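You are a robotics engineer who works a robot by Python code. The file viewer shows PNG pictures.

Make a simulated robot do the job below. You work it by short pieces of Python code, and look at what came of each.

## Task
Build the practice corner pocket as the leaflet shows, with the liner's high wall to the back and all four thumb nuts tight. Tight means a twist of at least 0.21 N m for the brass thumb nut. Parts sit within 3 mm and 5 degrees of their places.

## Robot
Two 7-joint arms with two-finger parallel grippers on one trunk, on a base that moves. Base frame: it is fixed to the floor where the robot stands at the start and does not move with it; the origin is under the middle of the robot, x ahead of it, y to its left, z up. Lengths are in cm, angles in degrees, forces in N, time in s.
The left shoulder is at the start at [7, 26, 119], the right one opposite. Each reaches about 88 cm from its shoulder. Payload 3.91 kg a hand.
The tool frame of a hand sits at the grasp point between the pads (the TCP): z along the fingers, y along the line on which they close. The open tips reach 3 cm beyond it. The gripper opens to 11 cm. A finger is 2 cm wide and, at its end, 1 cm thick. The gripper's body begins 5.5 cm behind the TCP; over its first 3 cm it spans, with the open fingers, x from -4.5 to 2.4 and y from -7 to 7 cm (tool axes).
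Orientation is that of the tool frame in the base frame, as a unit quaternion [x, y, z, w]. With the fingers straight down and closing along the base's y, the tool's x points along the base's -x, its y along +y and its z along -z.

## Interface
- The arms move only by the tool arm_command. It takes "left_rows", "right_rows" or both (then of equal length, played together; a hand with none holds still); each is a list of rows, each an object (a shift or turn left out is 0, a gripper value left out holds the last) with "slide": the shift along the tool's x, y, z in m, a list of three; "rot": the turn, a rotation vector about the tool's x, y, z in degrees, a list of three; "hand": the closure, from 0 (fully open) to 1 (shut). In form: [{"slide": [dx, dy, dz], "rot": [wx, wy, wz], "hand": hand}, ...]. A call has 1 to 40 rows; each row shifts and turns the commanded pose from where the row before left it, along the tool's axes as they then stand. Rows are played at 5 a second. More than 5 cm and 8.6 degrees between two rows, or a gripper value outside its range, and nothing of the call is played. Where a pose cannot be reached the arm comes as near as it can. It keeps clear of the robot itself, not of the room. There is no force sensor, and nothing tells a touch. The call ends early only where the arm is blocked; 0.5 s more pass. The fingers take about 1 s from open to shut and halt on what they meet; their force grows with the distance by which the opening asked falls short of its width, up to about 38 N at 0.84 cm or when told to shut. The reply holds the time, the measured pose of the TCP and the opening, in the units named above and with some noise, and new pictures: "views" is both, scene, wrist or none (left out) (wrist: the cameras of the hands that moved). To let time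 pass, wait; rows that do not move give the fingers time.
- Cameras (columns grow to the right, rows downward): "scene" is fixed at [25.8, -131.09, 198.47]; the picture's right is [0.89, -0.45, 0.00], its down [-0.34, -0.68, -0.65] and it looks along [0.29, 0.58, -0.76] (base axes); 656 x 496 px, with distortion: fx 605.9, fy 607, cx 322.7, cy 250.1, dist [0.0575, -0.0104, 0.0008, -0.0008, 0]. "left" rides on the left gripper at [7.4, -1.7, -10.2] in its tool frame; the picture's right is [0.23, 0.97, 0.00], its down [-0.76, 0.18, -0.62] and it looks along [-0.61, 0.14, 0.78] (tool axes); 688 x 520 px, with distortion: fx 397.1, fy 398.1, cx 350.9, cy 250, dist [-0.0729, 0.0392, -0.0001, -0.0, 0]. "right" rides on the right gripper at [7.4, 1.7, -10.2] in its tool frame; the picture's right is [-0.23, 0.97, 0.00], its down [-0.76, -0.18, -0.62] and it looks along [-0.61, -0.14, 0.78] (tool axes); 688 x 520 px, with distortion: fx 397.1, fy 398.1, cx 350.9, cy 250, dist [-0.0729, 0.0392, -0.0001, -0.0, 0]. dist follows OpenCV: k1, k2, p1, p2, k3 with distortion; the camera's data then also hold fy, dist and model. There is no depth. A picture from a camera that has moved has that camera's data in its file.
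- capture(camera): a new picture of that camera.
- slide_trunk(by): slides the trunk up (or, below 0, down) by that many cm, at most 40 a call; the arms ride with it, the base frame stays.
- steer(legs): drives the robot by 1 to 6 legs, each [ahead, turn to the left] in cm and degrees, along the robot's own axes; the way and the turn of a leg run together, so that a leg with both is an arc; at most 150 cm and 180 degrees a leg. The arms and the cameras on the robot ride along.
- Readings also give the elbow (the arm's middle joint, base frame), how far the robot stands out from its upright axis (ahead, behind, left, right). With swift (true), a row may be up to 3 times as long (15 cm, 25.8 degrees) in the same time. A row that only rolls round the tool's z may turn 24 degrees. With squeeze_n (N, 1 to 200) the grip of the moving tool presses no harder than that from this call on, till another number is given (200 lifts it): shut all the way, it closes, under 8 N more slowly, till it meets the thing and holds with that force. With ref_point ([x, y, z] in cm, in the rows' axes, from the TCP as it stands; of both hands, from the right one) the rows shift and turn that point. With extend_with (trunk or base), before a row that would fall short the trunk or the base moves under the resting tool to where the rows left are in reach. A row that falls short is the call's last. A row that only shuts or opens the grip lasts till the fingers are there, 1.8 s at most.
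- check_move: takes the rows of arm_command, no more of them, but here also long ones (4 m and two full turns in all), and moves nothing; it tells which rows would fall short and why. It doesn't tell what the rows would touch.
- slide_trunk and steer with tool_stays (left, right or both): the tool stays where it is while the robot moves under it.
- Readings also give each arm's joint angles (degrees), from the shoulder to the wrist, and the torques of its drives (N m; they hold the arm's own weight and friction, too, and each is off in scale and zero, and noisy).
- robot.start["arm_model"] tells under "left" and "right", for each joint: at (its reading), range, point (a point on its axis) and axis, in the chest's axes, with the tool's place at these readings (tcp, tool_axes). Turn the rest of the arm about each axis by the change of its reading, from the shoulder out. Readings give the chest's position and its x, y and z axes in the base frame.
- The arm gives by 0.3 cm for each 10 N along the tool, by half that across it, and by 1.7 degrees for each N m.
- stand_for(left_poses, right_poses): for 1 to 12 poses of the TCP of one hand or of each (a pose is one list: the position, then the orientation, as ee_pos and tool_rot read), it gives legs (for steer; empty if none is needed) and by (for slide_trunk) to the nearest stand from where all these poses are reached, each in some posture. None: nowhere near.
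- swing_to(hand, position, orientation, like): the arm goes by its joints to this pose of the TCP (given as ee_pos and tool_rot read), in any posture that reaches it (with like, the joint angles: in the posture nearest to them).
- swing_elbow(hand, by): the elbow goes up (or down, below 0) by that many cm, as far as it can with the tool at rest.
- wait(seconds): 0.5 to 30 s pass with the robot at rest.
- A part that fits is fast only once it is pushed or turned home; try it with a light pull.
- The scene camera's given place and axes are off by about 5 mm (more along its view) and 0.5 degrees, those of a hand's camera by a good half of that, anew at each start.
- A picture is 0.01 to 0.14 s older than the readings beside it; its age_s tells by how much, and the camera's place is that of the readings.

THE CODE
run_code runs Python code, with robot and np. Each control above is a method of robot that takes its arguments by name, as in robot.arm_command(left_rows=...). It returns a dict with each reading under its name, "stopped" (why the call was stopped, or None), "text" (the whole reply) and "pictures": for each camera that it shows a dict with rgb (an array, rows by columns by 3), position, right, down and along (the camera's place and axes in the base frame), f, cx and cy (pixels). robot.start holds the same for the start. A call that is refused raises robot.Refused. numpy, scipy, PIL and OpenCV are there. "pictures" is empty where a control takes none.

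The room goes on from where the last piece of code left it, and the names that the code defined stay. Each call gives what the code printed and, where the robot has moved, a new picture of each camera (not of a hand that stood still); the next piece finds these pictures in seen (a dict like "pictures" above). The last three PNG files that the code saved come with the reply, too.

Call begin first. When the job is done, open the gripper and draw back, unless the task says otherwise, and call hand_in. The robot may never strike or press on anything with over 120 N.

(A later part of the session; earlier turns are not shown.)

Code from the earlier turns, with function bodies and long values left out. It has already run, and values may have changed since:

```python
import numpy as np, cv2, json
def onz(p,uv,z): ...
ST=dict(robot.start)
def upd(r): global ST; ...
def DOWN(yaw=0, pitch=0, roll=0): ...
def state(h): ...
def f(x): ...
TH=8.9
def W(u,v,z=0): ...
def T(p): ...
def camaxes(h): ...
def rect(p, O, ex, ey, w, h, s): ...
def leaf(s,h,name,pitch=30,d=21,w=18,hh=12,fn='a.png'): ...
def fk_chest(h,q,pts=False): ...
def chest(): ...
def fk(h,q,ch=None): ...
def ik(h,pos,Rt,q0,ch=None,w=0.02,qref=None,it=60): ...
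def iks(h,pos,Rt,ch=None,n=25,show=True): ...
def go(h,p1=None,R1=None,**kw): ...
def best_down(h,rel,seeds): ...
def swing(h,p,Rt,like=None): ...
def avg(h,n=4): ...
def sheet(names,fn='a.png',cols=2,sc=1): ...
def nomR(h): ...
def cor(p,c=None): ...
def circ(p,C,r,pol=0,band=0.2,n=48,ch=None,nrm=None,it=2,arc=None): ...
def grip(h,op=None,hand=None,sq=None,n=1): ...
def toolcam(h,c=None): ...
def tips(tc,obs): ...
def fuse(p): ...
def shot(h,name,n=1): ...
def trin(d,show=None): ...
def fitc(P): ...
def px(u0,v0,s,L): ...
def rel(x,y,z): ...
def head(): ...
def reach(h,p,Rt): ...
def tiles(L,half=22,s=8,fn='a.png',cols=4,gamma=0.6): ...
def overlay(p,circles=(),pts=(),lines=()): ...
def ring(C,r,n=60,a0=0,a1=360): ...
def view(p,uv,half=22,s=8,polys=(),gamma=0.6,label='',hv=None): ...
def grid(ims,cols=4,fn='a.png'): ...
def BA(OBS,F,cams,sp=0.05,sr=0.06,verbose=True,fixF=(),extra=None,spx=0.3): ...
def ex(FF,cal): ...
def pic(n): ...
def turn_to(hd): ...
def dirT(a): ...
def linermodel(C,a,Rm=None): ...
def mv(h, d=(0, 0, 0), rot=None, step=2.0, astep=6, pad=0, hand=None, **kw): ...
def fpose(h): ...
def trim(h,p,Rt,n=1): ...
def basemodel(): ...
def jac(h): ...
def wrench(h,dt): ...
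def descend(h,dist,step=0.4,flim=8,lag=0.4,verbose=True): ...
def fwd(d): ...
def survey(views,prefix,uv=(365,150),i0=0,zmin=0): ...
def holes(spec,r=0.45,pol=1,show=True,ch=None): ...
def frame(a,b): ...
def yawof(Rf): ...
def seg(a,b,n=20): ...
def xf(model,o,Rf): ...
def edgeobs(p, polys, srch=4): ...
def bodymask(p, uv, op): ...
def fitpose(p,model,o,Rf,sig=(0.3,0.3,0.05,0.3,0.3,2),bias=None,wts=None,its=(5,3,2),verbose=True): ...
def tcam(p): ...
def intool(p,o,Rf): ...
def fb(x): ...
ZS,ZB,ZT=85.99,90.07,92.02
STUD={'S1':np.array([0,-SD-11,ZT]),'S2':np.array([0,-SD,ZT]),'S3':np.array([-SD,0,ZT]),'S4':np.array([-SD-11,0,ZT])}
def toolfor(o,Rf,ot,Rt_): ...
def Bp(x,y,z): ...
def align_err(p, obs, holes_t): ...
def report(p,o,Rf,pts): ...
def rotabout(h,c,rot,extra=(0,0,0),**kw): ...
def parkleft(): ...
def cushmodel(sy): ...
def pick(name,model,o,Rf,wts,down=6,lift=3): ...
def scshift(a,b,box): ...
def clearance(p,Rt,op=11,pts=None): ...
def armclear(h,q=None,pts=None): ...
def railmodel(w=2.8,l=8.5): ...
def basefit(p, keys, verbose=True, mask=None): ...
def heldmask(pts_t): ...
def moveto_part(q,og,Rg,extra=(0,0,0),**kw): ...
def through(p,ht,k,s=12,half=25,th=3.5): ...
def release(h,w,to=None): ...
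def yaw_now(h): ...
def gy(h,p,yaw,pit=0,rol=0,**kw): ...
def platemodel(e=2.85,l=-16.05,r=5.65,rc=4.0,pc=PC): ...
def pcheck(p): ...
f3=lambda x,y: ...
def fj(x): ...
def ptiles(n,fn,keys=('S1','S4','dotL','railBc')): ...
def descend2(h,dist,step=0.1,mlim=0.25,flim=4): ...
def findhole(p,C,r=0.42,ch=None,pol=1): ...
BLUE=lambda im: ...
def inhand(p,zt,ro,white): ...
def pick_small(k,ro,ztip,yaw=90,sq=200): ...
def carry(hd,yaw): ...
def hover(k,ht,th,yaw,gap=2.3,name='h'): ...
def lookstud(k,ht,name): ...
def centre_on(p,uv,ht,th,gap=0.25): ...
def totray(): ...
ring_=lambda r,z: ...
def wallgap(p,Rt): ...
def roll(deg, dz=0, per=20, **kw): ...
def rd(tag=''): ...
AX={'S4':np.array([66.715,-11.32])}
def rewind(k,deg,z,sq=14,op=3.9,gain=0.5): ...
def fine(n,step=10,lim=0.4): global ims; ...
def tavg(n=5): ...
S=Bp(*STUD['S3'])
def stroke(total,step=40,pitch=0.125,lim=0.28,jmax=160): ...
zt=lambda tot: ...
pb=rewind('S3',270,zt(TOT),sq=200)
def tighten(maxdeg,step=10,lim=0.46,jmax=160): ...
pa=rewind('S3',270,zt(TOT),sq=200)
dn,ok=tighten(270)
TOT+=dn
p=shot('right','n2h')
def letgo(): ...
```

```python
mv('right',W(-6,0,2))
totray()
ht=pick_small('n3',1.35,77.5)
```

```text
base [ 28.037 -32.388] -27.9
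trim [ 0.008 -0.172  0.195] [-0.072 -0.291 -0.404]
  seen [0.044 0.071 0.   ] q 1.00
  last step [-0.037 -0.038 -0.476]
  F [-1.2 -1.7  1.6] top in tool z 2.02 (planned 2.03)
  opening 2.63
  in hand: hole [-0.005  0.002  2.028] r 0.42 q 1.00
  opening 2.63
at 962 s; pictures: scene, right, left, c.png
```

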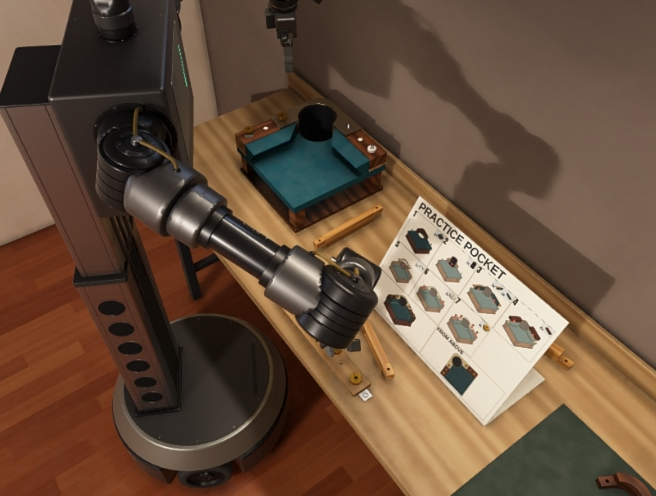

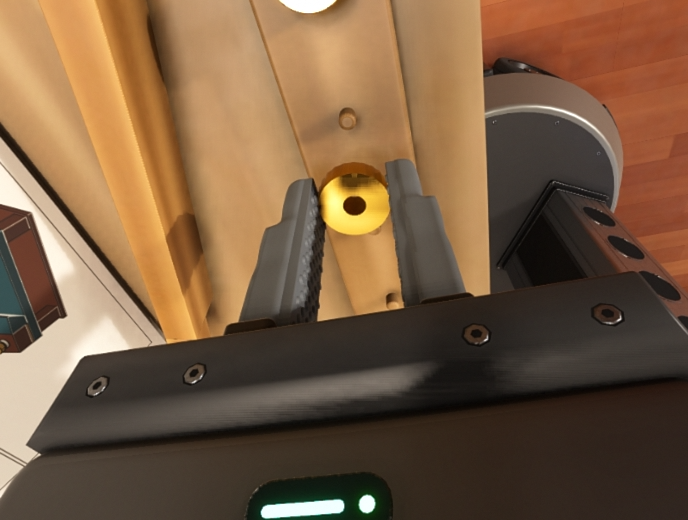

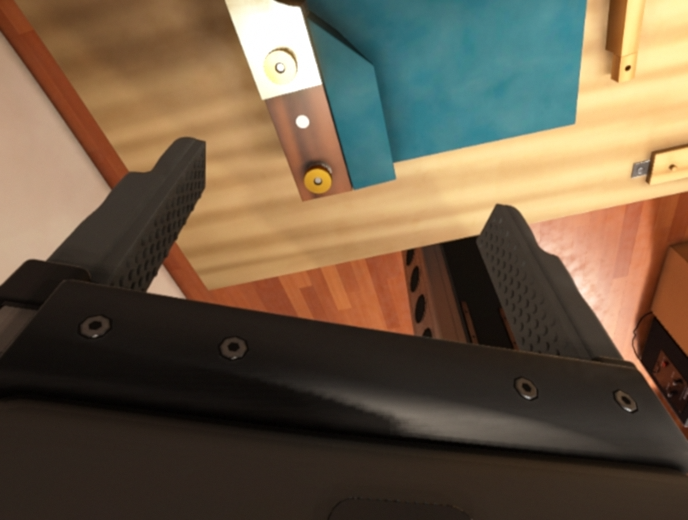

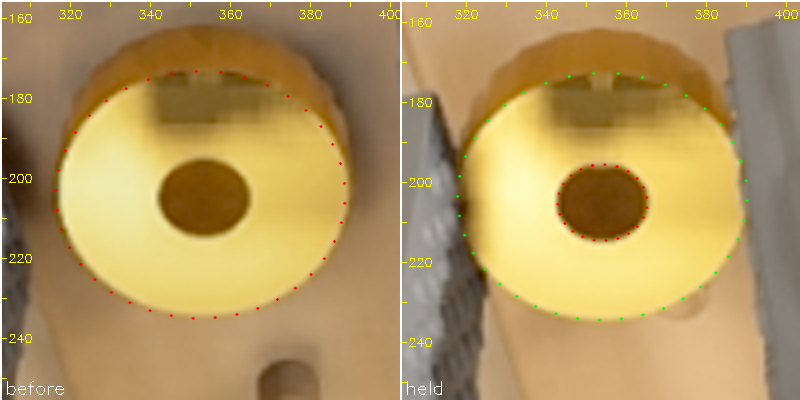

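```python
carry(20,120)
p=hover('S2',ht,1.5,120,gap=3.2,name='hn3')
state('right'); S=Bp(*STUD['S2'])
r=robot.check_move(right_rows=[{'rot':[0,0,15]}]*9); print(r['text'][:600])
```

```text
base [ 28.215 -32.415] 20.0
[ 91.1   -25.293  98.748] (array([  89.,    9., -114.,   63.,  -68.,    9.,   46.]), np.float64(0.0), 16)
trim [-0.163 -0.042 -0.928] [ 0.122 -0.455  0.099]
stud predicted px [350.889 150.824] hole - stud [-0.131 -0.077  4.836]
right t 972.0 pos [ 93.81 -10.9   98.91] yaw 128.71 z-axis [ 0.005  0.002 -1.   ] open 2.63 J [90.7, 8.9, -118.0, 65.0, -64.5, 11.7, 48.9] elb [85.86, -31.71, 134.57]
every row is in reach
at 972 s; pictures: scene, right, left, a.png
```

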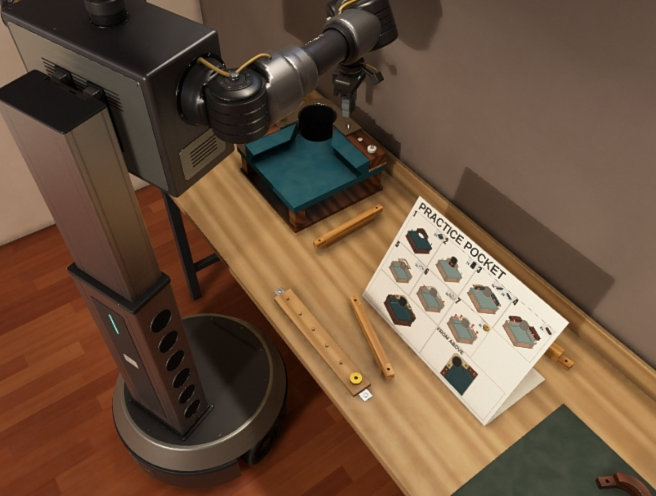

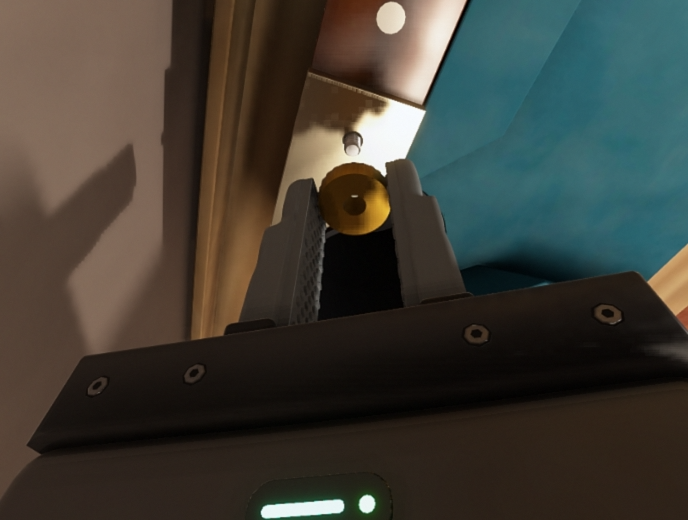

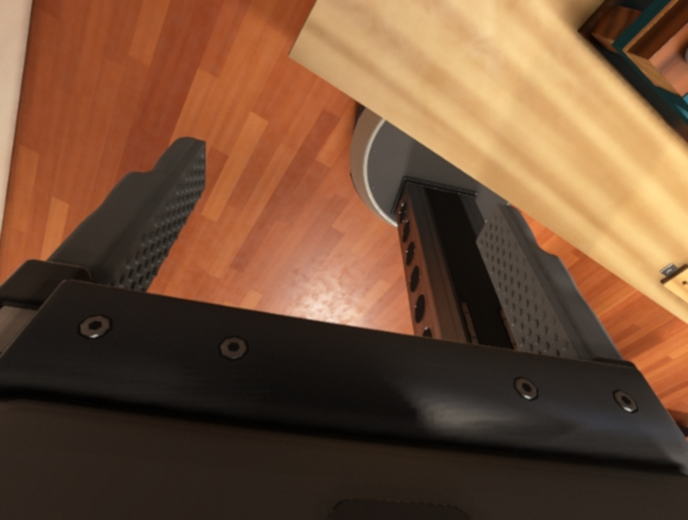

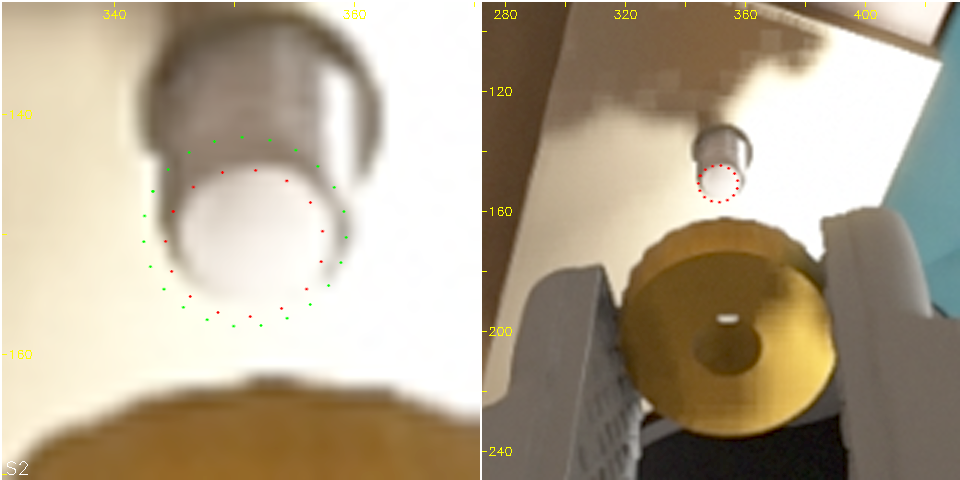

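```python
centre_on(p,(351.8,150.2),ht,1.5)
print('stud by picture',T(onz(p,(351.8,150.2),ZT)))
tq0=np.array(ST['right_joint torques'])
descend('right',1.3,step=0.13,flim=5,lag=0.2)
rd()
p=shot('right','n3d')
grid([view(p,(352,185),50,5,[ring(S,.31,16)])],1)
```

```text
move [ 0.093  0.031 -3.086]
bottom of part - stud [0.038 0.032 0.126]
stud by picture [ 91.064 -25.332  92.02 ]
  z 95.63 lag 0.08 uv [ 91.132 -25.305] F [0. 0. 0.]
  z 95.48 lag 0.07 uv [ 91.175 -25.236] F [ 0.9  0.1 -1.6]
  z 95.47 lag 0.18 uv [ 91.179 -25.246] F [-1.5 -1.4  2.4]
  z 95.52 lag 0.36 uv [ 91.151 -25.281] F [-1.9 -2.6  5.3]
  contact
 t 975.6 yaw -240.2 J7 46.7 tq7 0.07 z 95.52 uv [ 91.151 -25.281] F [-2.3 -3.9  5.8] open 2.63
at 976 s; pictures: scene, right, a.png
```

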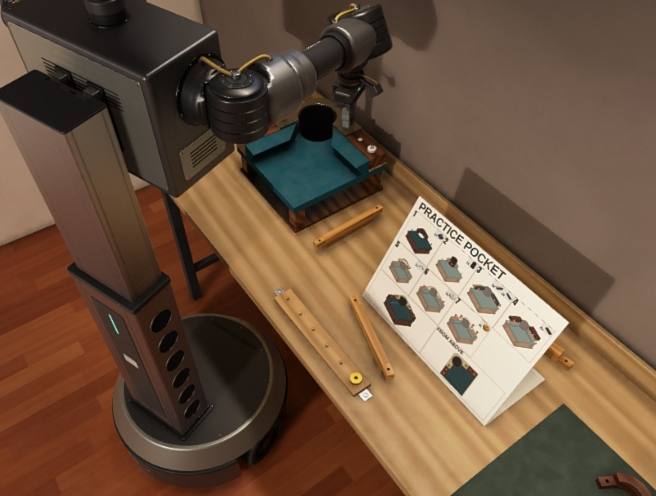

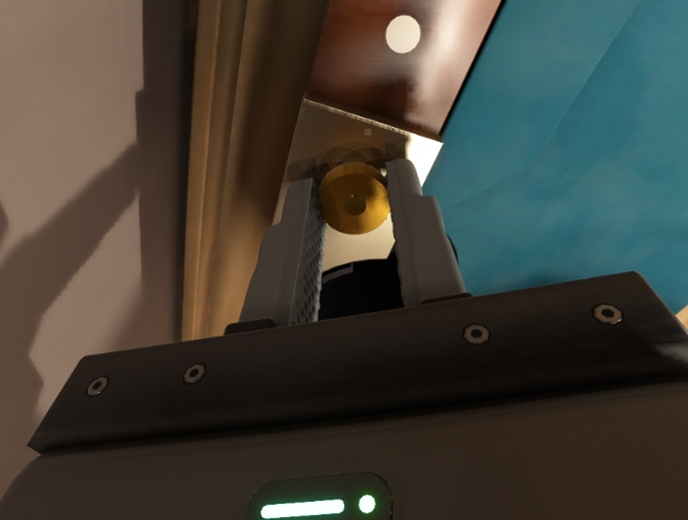

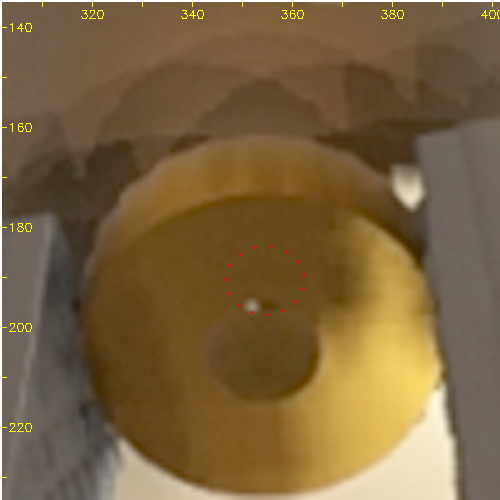

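```python
mv('right',[0,0,0.5],pad=1)
mv('right',W(-0.09,-0.06,0),pad=1); rd()
p=shot('right','n3e'); rd()
descend('right',1.3,step=0.13,flim=5,lag=0.22)
rd()
p=shot('right','n3d')
grid([view(p,(352,185),50,5,[ring(S,.31,16)])],1)
```

```text
t 977.4 yaw -240.2 J7 47.1 tq7 0.10 z 95.78 uv [ 90.969 -25.217] F [ 0.6 -0.2  0.2] open 2.63
 t 977.9 yaw -240.2 J7 47.1 tq7 0.05 z 95.77 uv [ 90.96  -25.231] F [-0.2 -1.  -0.5] open 2.63
  z 95.62 lag -0.02 uv [ 91.111 -25.291] F [0. 0. 0.]
  z 95.62 lag 0.11 uv [ 91.113 -25.286] F [ 0.7 -0.4 -0.4]
  z 95.44 lag 0.07 uv [ 91.042 -25.214] F [-0.8 -1.7  0.6]
  z 95.23 lag -0.02 uv [ 91.033 -25.279] F [-1.  -1.2  0.8]
  z 95.00 lag -0.11 uv [ 91.074 -25.274] F [ 0.4 -0.8  0.5]
  z 94.91 lag -0.07 uv [ 91.109 -25.324] F [-0.2 -0.4 -1.9]
  z 94.91 lag 0.06 uv [ 91.11  -25.323] F [-0.9 -1.9  1.3]
  z 94.92 lag 0.19 uv [ 91.103 -25.322] F [ 0.5 -2.3  5.5]
  contact
 t 981.9 yaw -240.2 J7 46.4 tq7 0.09 z 94.92 uv [ 91.103 -25.322] F [ 0.2 -3.3  5.4] open 2.62
at 982 s; pictures: scene, right, a.png
```

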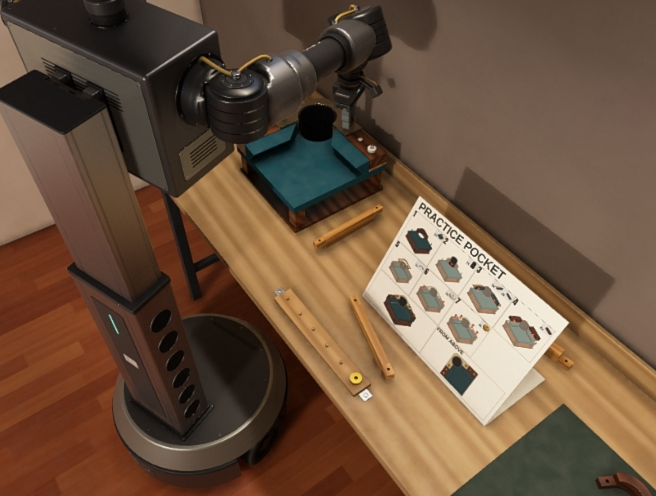

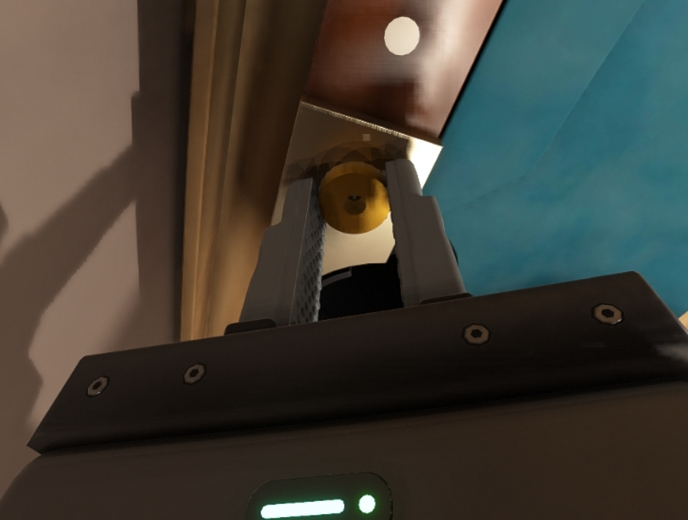

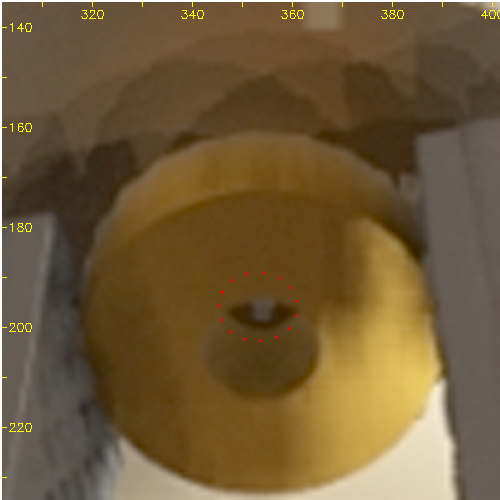

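```python
UV=[]
for i in range(7):
    roll(15); t7=rd(); UV.append(T(fpose('right')[0])[:2])
    F=wrench('right',np.array(ST['right_joint torques'])-tq0)
    if abs(t7)>0.3 or np.linalg.norm(F[:2])>12: print('STOP'); break
TOT=15*(i+1); AX['S2']=np.mean(UV,0); print(AX['S2'],TOT)
p=shot('right','n3f')
grid([view(p,(352,185),50,5,[ring(S,.31,16)])],1)
```

```text
t 983.1 yaw -254.7 J7 58.4 tq7 0.12 z 94.87 uv [ 91.106 -25.295] F [-0.6 -1.4  4.6] open 2.62
 t 983.6 yaw -269.8 J7 71.2 tq7 0.05 z 94.86 uv [ 91.054 -25.369] F [ 1.6 -1.9  4.3] open 2.61
 t 984.3 yaw 75.3 J7 84.0 tq7 0.05 z 94.84 uv [ 91.034 -25.377] F [ 2.8 -1.1  4.3] open 2.61
 t 984.9 yaw 60.2 J7 97.8 tq7 0.07 z 94.86 uv [ 91.016 -25.395] F [5.3 0.3 0.8] open 2.61
 t 985.6 yaw 45.3 J7 110.7 tq7 0.06 z 94.88 uv [ 91.067 -25.349] F [ 3.1 -0.9  2. ] open 2.61
 t 986.1 yaw 30.3 J7 123.7 tq7 0.10 z 94.91 uv [ 91.045 -25.325] F [4.6 0.9 4. ] open 2.61
 t 986.8 yaw 15.2 J7 137.3 tq7 0.09 z 94.89 uv [ 91.022 -25.359] F [6.3 0.  1.6] open 2.61
[ 91.049 -25.353] 105
at 987 s; pictures: scene, right, a.png
```

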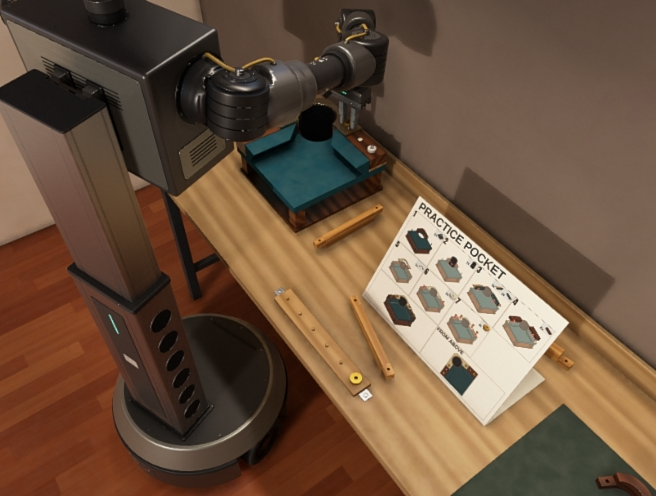

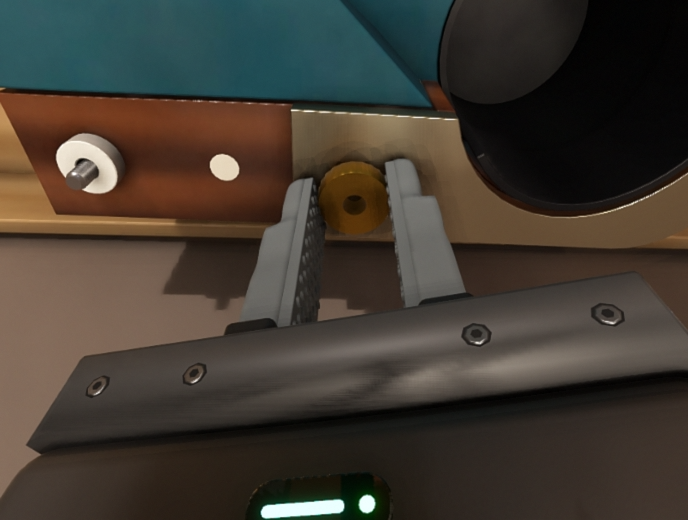

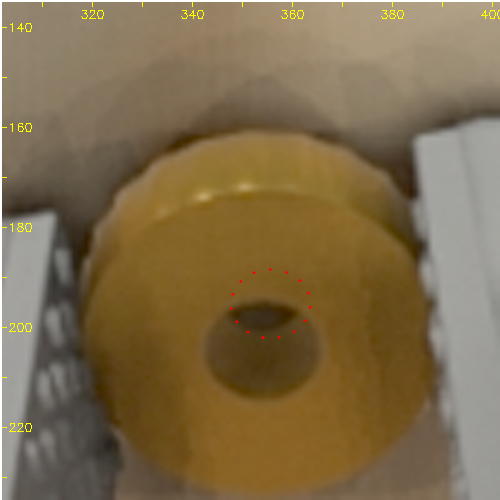

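```python
roll(25); rd(); TOT+=25
def ty(): return (yaw_now('right')-TH+180)%360-180
def cyc(k,n,deg=135,step=45,lim=0.28):
    global TOT
    out=[]
    for i in range(n):
        back=min(deg,126-ty())
        pa=rewind(k,back,zt(TOT),sq=200); out.append(view(pa,(352,190),45,3,[],label=str(int(TOT))))
        dn,uv=stroke(min(deg,ty()+10.5),step=step,lim=lim,jmax=175); TOT+=dn
        if ST['right_joint torques'][6]>lim or ST['stopped']: break
    print('TOT',TOT); return out
o=cyc('S2',3); grid(o,4)
```

```text
t 988.2 yaw -9.8 J7 159.5 tq7 0.09 z 94.87 uv [ 91.017 -25.344] F [7.5 2.5 1.4] open 2.61
  recentre [-0.001 -0.056  0.102] [-0.024 -0.083 -0.012]
regripped t 993.6 yaw -235.2 J7 42.9 tq7 0.06 z 94.82 uv [ 91.147 -25.309] F [ 2.2 -1.4  0.8] open 2.62
 45 t 994.8 yaw 80.0 J7 80.6 tq7 0.14 z 94.83 uv [ 91.043 -25.415] F [ 1.6 -0.6  0.5] open 2.61
 90 t 996.1 yaw 35.1 J7 123.3 tq7 0.12 z 94.81 uv [ 90.967 -25.353] F [ 0.3  1.1 -0.7] open 2.61
135 t 997.4 yaw -10.2 J7 163.0 tq7 0.09 z 94.74 uv [ 91.017 -25.257] F [ 3.6  3.6 -2.5] open 2.61
mean uv [ 91.009 -25.342]
  recentre [-0.057 -0.032 -0.03 ] [-0.011 -0.021 -0.013]
regripped t 1003.3 yaw -235.0 J7 45.0 tq7 0.05 z 94.74 uv [ 91.014 -25.26 ] F [ 0.6 -0.2  1.3] open 2.62
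 45 t 1004.4 yaw 80.3 J7 83.5 tq7 0.12 z 94.71 uv [ 91.11  -25.285] F [3.4 1.8 0.1] open 2.62
 90 t 1005.7 yaw 35.0 J7 123.4 tq7 -0.03 z 94.73 uv [ 91.055 -25.301] F [ 5.9  4.2 -0.3] open 2.59
135 t 1007.0 yaw -9.8 J7 162.6 tq7 0.10 z 94.62 uv [ 90.917 -25.282] F [ 3.8  3.  -1.4] open 2.5
mean uv [ 91.028 -25.29 ]
  recentre [0.003 0.012 0.128] [ 0.031 -0.024  0.004]
regripped t 1012.6 yaw -234.8 J7 45.3 tq7 0.05 z 94.84 uv [ 91.018 -25.38 ] F [-0.7 -0.8  2.5] open 2.52
 45 t 1013.9 yaw 80.0 J7 84.1 tq7 0.09 z 94.80 uv [ 91.073 -25.287] F [3.5 2.1 0.5] open 2.52
 90 t 1015.1 yaw 35.0 J7 122.4 tq7 0.08 z 94.81 uv [ 91.112 -25.323] F [5.1 3.2 0. ] open 2.52
135 t 1016.4 yaw -10.3 J7 163.6 tq7 0.14 z 94.69 uv [ 91.103 -25.233] F [ 8.2  5.  -2. ] open 2.52
mean uv [ 91.096 -25.281]
TOT 535
at 1016 s; pictures: scene, right, a.png
```

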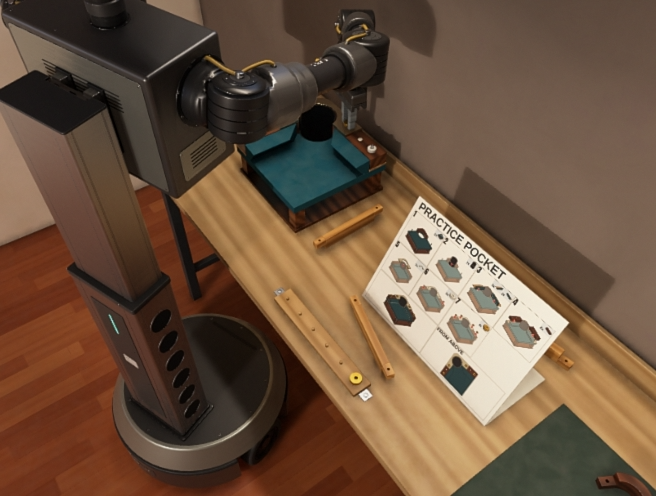

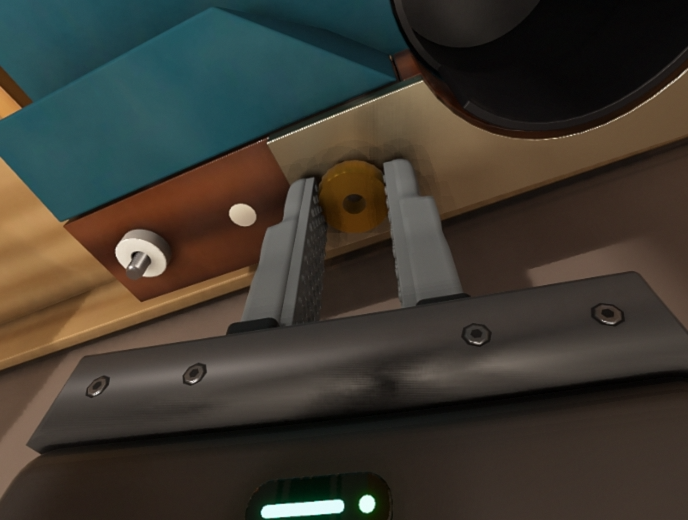

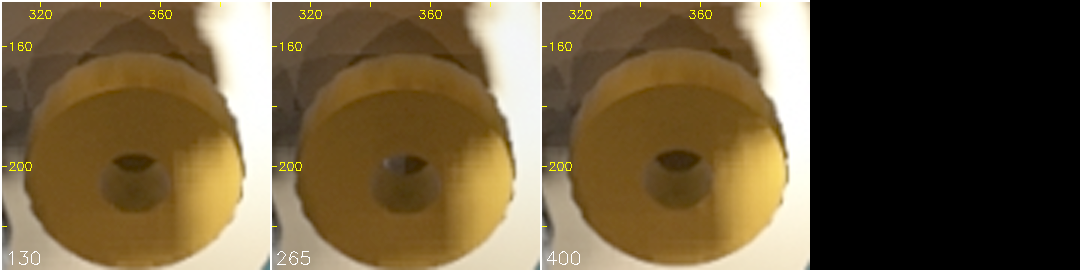

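```python
AX['S2']=np.array([91.05,-25.31])
o=cyc('S2',6); grid(o,6)
```

```text
recentre [ 0.038  0.007 -0.025] [ 0.049  0.006 -0.042]
regripped t 1021.8 yaw -235.2 J7 45.9 tq7 0.04 z 94.76 uv [ 91.065 -25.35 ] F [0.7 0.  1. ] open 2.51
 45 t 1023.1 yaw 80.0 J7 83.1 tq7 0.08 z 94.74 uv [ 91.099 -25.361] F [3.8 1.8 0.1] open 2.51
 90 t 1024.4 yaw 34.9 J7 123.1 tq7 0.07 z 94.70 uv [ 91.061 -25.355] F [ 5.5  3.7 -0.3] open 2.51
135 t 1025.5 yaw -10.0 J7 163.2 tq7 0.08 z 94.68 uv [ 91.071 -25.293] F [ 5.6  4.3 -1.2] open 2.51
mean uv [ 91.077 -25.337]
  recentre [ 0.003 -0.005  0.006] [ 0.066  0.013 -0.048]
regripped t 1030.8 yaw -235.2 J7 46.5 tq7 0.05 z 94.59 uv [ 91.034 -25.266] F [-1.3 -0.9  1. ] open 2.53
 45 t 1032.1 yaw 80.1 J7 83.6 tq7 0.05 z 94.61 uv [ 90.985 -25.253] F [ 3.4  2.9 -0.1] open 2.53
 90 t 1033.5 yaw 35.0 J7 123.6 tq7 0.08 z 94.67 uv [ 91.031 -25.229] F [ 4.4  3.9 -0.5] open 2.53
135 t 1034.7 yaw -10.3 J7 163.8 tq7 0.09 z 94.61 uv [ 91.115 -25.242] F [ 6.3  3.4 -1.3] open 2.53
mean uv [ 91.044 -25.241]
  recentre [-0.013  0.033 -0.064] [-0.037 -0.074 -0.024]
regripped t 1040.6 yaw -235.1 J7 46.5 tq7 0.06 z 94.56 uv [ 91.12  -25.194] F [-0.  -0.9  0.5] open 2.51
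 45 t 1042.1 yaw 79.6 J7 84.1 tq7 0.00 z 94.60 uv [ 91.08  -25.277] F [2.1 0.8 0.4] open 2.51
 90 t 1043.4 yaw 34.8 J7 123.7 tq7 0.03 z 94.55 uv [ 91.09  -25.276] F [ 4.9  2.8 -1.6] open 2.51
135 t 1044.8 yaw -10.2 J7 164.3 tq7 0.06 z 94.56 uv [ 91.111 -25.304] F [ 5.9  1.8 -1.3] open 2.51
mean uv [ 91.094 -25.285]
  recentre [-0.006  0.052  0.079] [-0.068  0.113  0.011]
regripped t 1049.8 yaw -234.9 J7 45.8 tq7 0.12 z 94.50 uv [ 91.033 -25.191] F [ 0.4 -0.7  1.2] open 2.51
 45 t 1051.1 yaw 79.6 J7 83.5 tq7 0.11 z 94.55 uv [ 91.076 -25.213] F [3.3 1.3 0.9] open 2.51
 90 t 1052.4 yaw 34.9 J7 121.6 tq7 0.09 z 94.54 uv [ 91.114 -25.182] F [ 5.6  3.2 -0.5] open 2.51
135 t 1053.6 yaw -9.9 J7 162.3 tq7 0.16 z 94.49 uv [ 91.095 -25.208] F [ 7.9  0.6 -0.3] open 2.51
mean uv [ 91.095 -25.201]
  recentre [ 0.032 -0.067 -0.003] [-0.131  0.076 -0.022]
regripped t 1058.7 yaw -235.3 J7 42.8 tq7 0.07 z 94.57 uv [ 91.029 -25.312] F [-1.6 -3.   1.2] open 2.5
 45 t 1059.9 yaw 80.1 J7 79.8 tq7 0.07 z 94.59 uv [ 90.986 -25.302] F [ 0.8 -0.1  3.2] open 2.5
 90 t 1061.2 yaw 35.0 J7 120.3 tq7 0.11 z 94.45 uv [ 91.031 -25.308] F [2.5 1.8 1. ] open 2.5
135 t 1062.4 yaw -10.3 J7 160.6 tq7 0.08 z 94.49 uv [ 91.065 -25.236] F [ 3.3  2.5 -1.7] open 2.5
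mean uv [ 91.028 -25.282]
  recentre [-0.     0.043  0.015] [-0.034  0.06  -0.027]
regripped t 1067.6 yaw -235.1 J7 42.5 tq7 0.03 z 94.43 uv [ 91.051 -25.391] F [-1.7 -2.3  1.1] open 2.51
 45 t 1068.9 yaw 80.0 J7 79.7 tq7 0.12 z 94.43 uv [ 91.04  -25.269] F [ 0.6 -1.1  0. ] open 2.51
 90 t 1070.2 yaw 34.7 J7 120.4 tq7 0.08 z 94.42 uv [ 91.095 -25.344] F [ 3.2  0.  -0.9] open 2.51
135 t 1071.3 yaw -10.0 J7 159.8 tq7 0.12 z 94.43 uv [ 91.072 -25.294] F [ 5.8  1.4 -1.1] open 2.51
mean uv [ 91.069 -25.302]
TOT 1345
at 1071 s; pictures: scene, right, a.png
```

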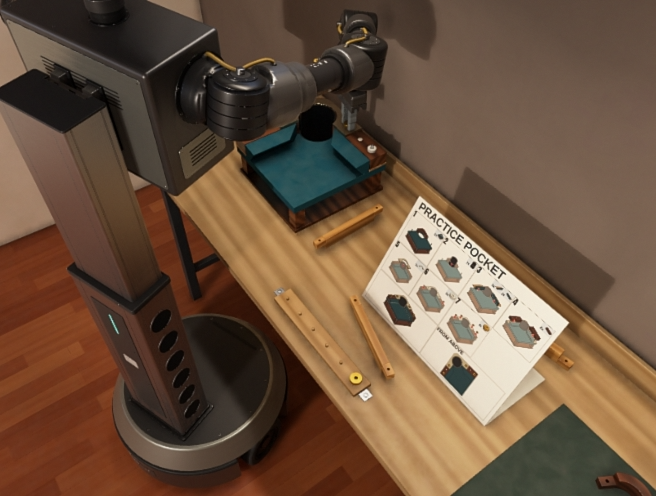

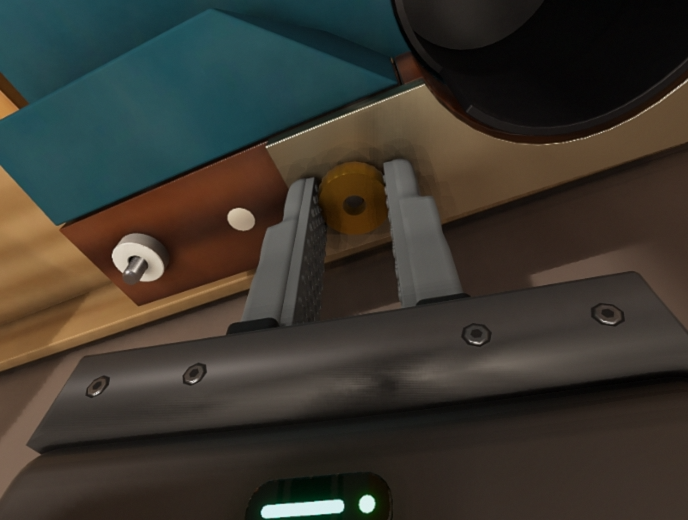

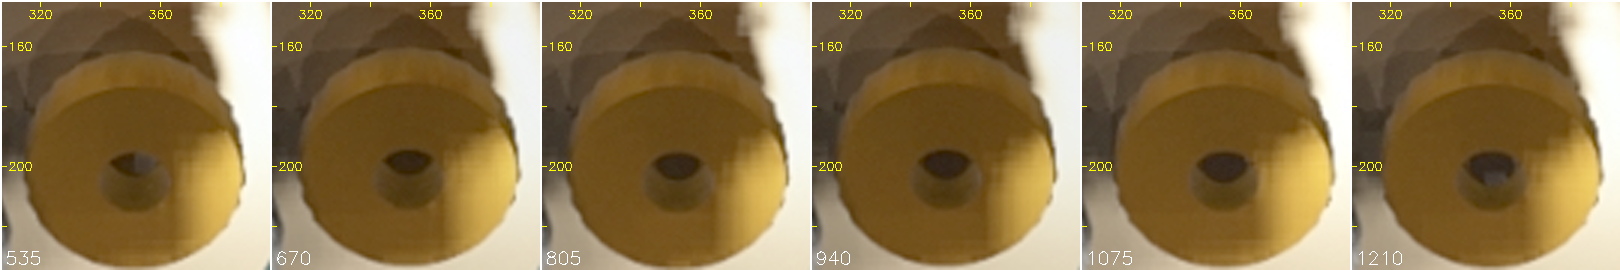

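```python
def finish(k,n=3):
    global TOT
    for i in range(n):
        pa=rewind(k,min(135,126-ty()),zt(TOT),sq=200)
        dn,ok=tighten(min(135,ty()+11),step=9,jmax=172); TOT+=dn; print('TOT',TOT,ok)
        if ok or ST['stopped']: break
    return pa
pa=finish('S2')
p=shot('right','n3h')
grid([view(q,(352,185),50,4,[]) for q in (pa,p)],2)
```

```text
recentre [ 0.002 -0.005 -0.028] [0.055 0.042 0.016]
regripped t 1076.6 yaw -235.0 J7 42.6 tq7 0.02 z 94.44 uv [ 91.071 -25.252] F [-0.5 -0.8  0.8] open 2.52
9 yaw -243.9 J7 49.9 tq 0.14 open 2.52 z 94.46
18 yaw -253.0 J7 57.2 tq 0.09 open 2.52 z 94.46
27 yaw -262.1 J7 64.7 tq 0.08 open 2.52 z 94.46
36 yaw -270.9 J7 72.1 tq 0.09 open 2.52 z 94.45
45 yaw 80.0 J7 79.6 tq 0.07 open 2.52 z 94.45
54 yaw 71.1 J7 87.3 tq 0.05 open 2.52 z 94.45
63 yaw 62.1 J7 95.0 tq 0.15 open 2.52 z 94.44
72 yaw 52.9 J7 102.8 tq 0.15 open 2.52 z 94.44
81 yaw 44.2 J7 111.6 tq 0.16 open 2.52 z 94.44
90 yaw 35.3 J7 119.4 tq 0.13 open 2.52 z 94.34
99 yaw 26.0 J7 127.3 tq 0.17 open 2.52 z 94.34
108 yaw 17.0 J7 135.2 tq 0.21 open 2.52 z 94.33
117 yaw 8.1 J7 142.9 tq 0.22 open 2.52 z 94.33
126 yaw -1.0 J7 150.9 tq 0.29 open 2.52 z 94.33
135 yaw -9.9 J7 158.9 tq 0.24 open 2.52 z 94.33
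TOT 1480 False
  recentre [-0.022  0.012 -0.102] [ 0.034  0.042 -0.027]
regripped t 1091.9 yaw -234.9 J7 42.5 tq7 0.02 z 94.23 uv [ 91.055 -25.29 ] F [-1.8 -1.8  1. ] open 2.5
9 yaw -243.7 J7 49.8 tq 0.37 open 2.50 z 94.34
18 yaw -252.6 J7 57.0 tq 0.37 open 2.50 z 94.34
27 yaw -261.9 J7 64.8 tq 0.27 open 2.50 z 94.34
36 yaw -270.5 J7 71.9 tq 0.41 open 2.50 z 94.34
45 yaw 80.7 J7 79.4 tq 0.46 open 2.50 z 94.34
54 yaw 71.9 J7 86.8 tq 0.52 open 2.50 z 94.34
tight
TOT 1534 True
at 1096 s; pictures: scene, right, a.png
```

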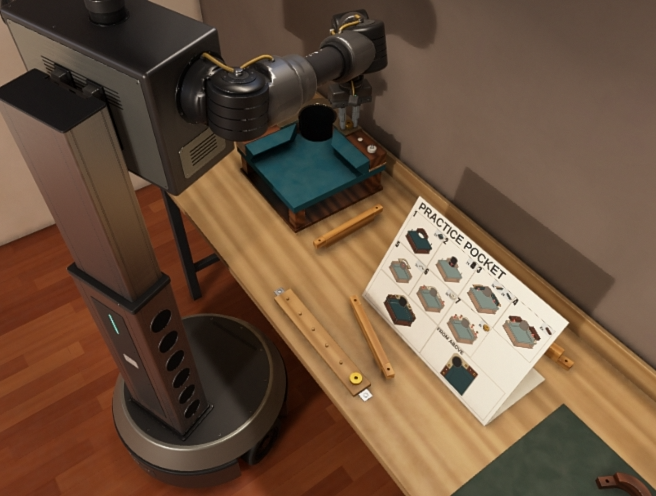

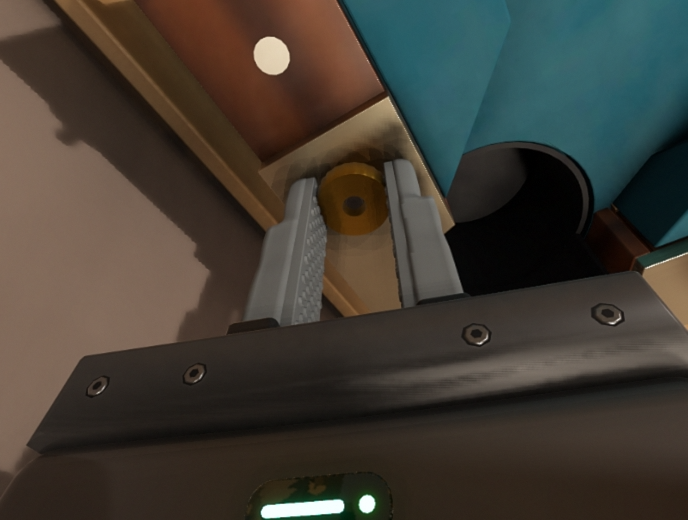

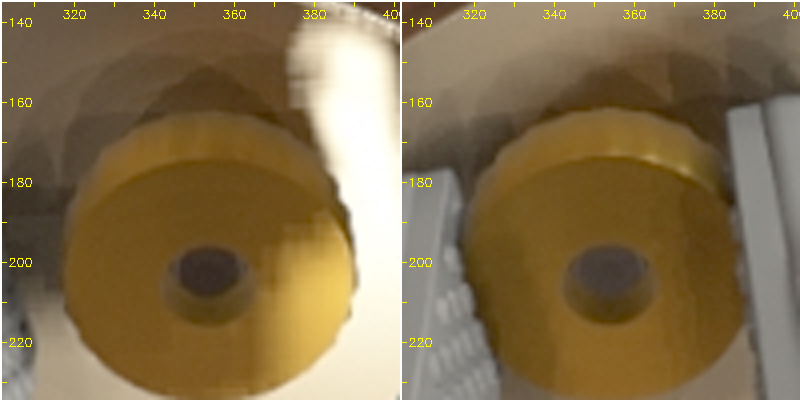

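```python
letgo(); mv('right',[0,0,5.5],step=1.5); mv('right',W(-12,0,2))
totray()
ht=pick_small('n4',1.35,77.5)
```

```text
base [ 28.136 -32.464] -28.1
trim [-0.073 -0.029 -0.052] [-0.204 -0.106  0.219]
  seen [-0.04 -0.04  0.  ] q 1.00
  last step [-0.056 -0.037 -0.497]
  F [-0.2 -0.9  0.8] top in tool z 2.04 (planned 2.00)
  opening 2.68
  in hand: hole [-0.052  0.008  2.025] r 0.42 q 0.96
  opening 2.68
at 1116 s; pictures: scene, right, left, c.png
```

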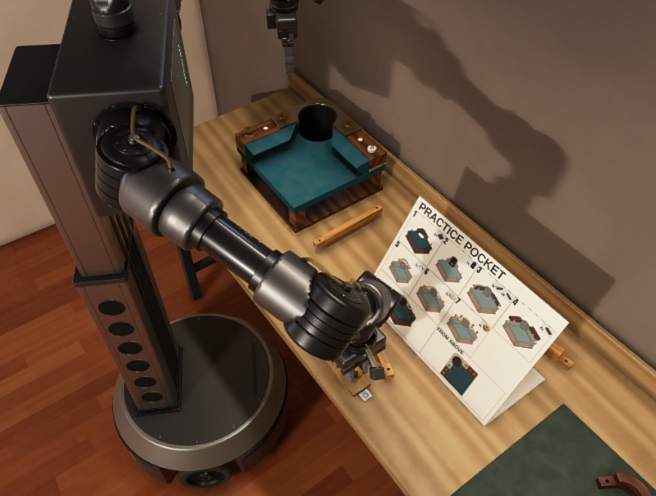

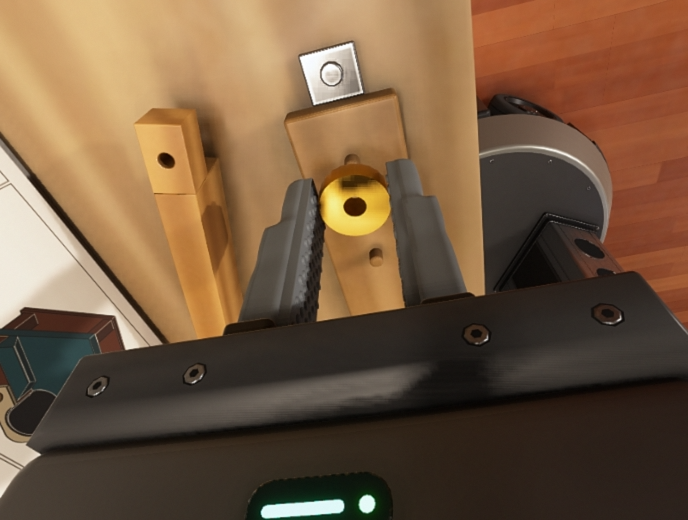

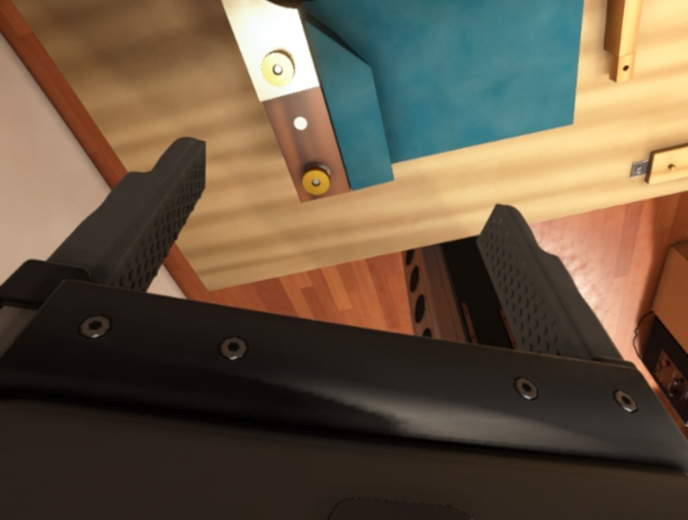

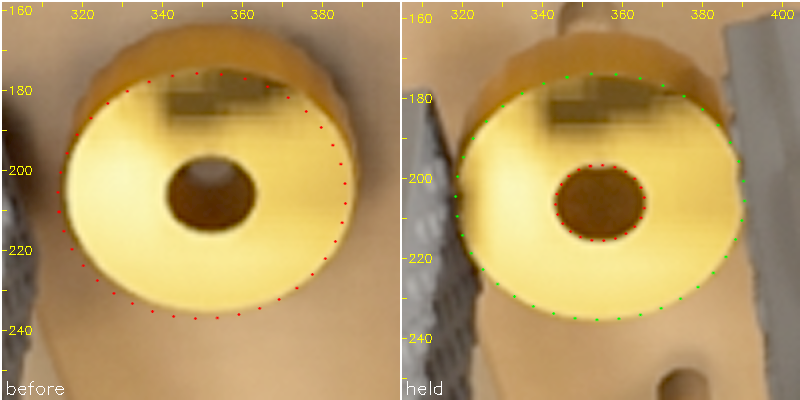

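```python
carry(20,120)
p=hover('S1',ht,1.5,120,gap=3.2,name='hn4')
state('right'); S=Bp(*STUD['S1'])
```

```text
base [ 28.27  -32.647] 19.700000000000003
[ 90.955 -36.329  98.745] (array([  90.,   26., -113.,   81.,  -67.,    4.,   45.]), np.float64(0.0), 17)
trim [ 0.101 -0.133 -0.959] [0.256 0.027 0.032]
stud predicted px [354.127 152.887] hole - stud [ 0.054 -0.04   4.737]
right t 1126.7 pos [ 95.55 -21.88  98.77] yaw 128.82 z-axis [-0.005 -0.002 -1.   ] open 2.68 J [92.5, 25.5, -116.4, 81.5, -65.3, 6.2, 46.6] elb [89.12, -42.33, 134.79]
at 1127 s; pictures: scene, right, left, a.png
```

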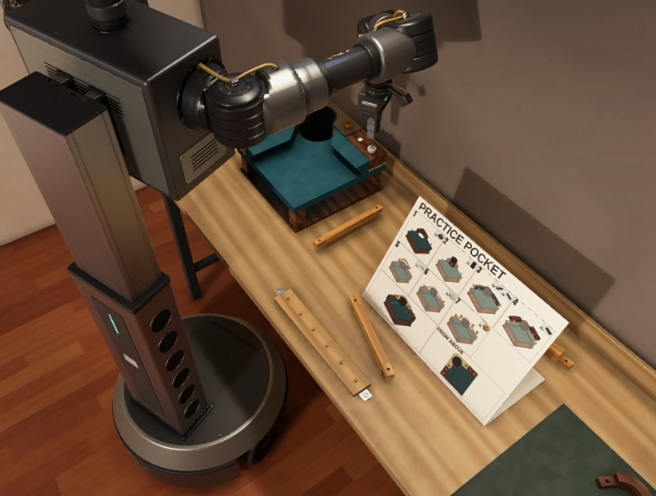

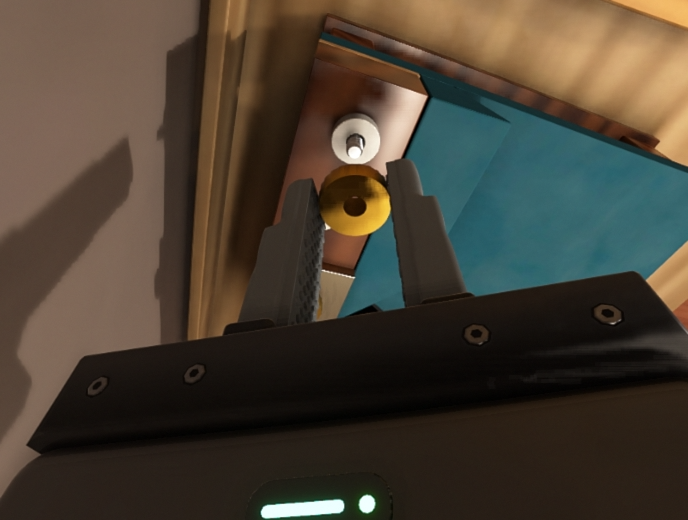

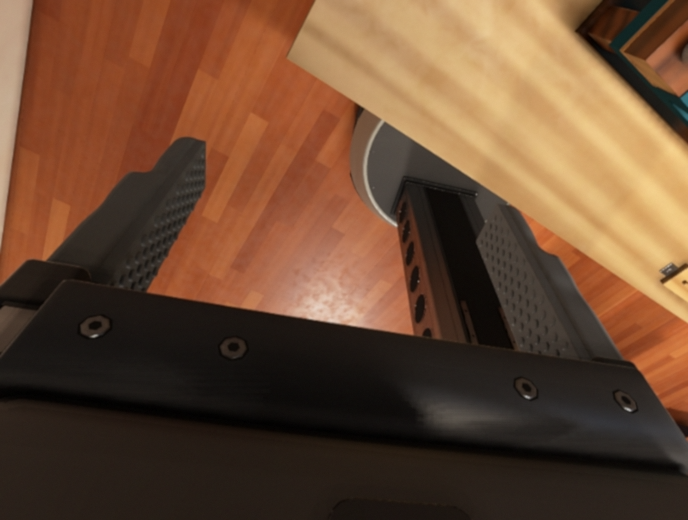

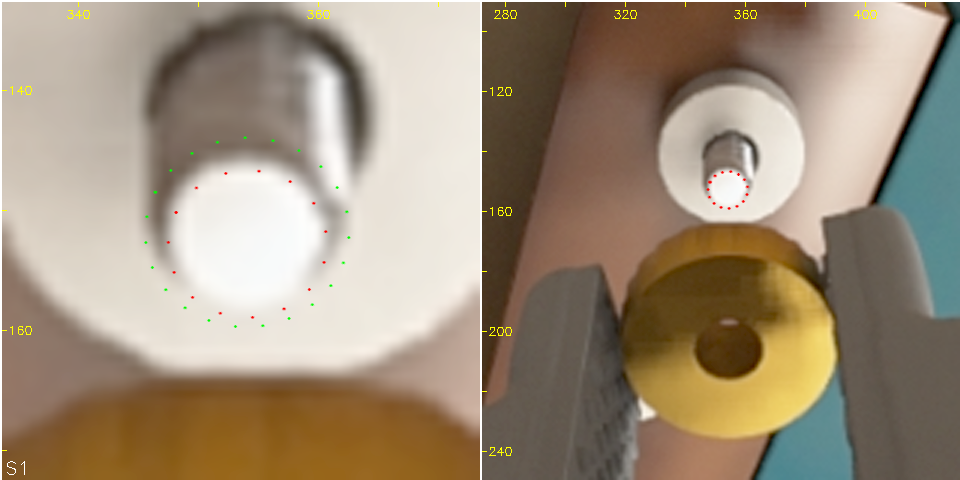

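```python
centre_on(p,(354.1,151.9),ht,1.5)
Sv=onz(p,(354.1,151.9),ZT); print('stud by picture',T(Sv))
e=[]
for i in range(3):
    mv('right',[0,0,0],pad=0); tp,Rt=fpose('right'); e.append(tp+Rt.apply(ht+[0,0,1.5])-Sv)
e=np.mean(e,0); print('error',T(e))
if np.linalg.norm(e[:2])>0.05: mv('right',[-0.7*e[0],-0.7*e[1],0],pad=1)
tq0=np.array(ST['right_joint torques'])
descend('right',1.3,step=0.13,flim=5,lag=0.22)
rd()
p=shot('right','n4d')
grid([view(p,(352,185),50,5,[ring(S,.31,16)])],1)
```

```text
move [-0.029 -0.006 -2.987]
bottom of part - stud [-0.148 -0.06   0.255]
stud by picture [ 90.939 -36.335  92.02 ]
error [-0.167  0.002  0.247]
  z 95.63 lag 0.04 uv [ 90.983 -36.448] F [0. 0. 0.]
  z 95.62 lag 0.16 uv [ 90.999 -36.455] F [-0.6 -0.9  0.8]
  z 95.39 lag 0.06 uv [ 90.948 -36.476] F [-0.5  0.1 -0. ]
  z 95.28 lag 0.08 uv [ 90.915 -36.393] F [ 1.2 -0.5 -1.2]
  z 95.28 lag 0.21 uv [ 91.008 -36.395] F [0.3 0.3 0.1]
  z 95.01 lag 0.07 uv [ 90.956 -36.363] F [-0.1 -0.3 -0.4]
  z 94.86 lag 0.05 uv [ 90.97  -36.465] F [ 0.6 -0.6 -1.3]
  z 94.86 lag 0.19 uv [ 90.979 -36.463] F [-0.8 -0.5  2.5]
  z 94.86 lag 0.31 uv [ 90.981 -36.464] F [-2.6 -1.5  6.5]
  contact
 t 1133.9 yaw -240.1 J7 44.6 tq7 -0.03 z 94.86 uv [ 90.981 -36.464] F [-1.6 -0.4  6.3] open 2.68
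at 1134 s; pictures: scene, right, a.png
```

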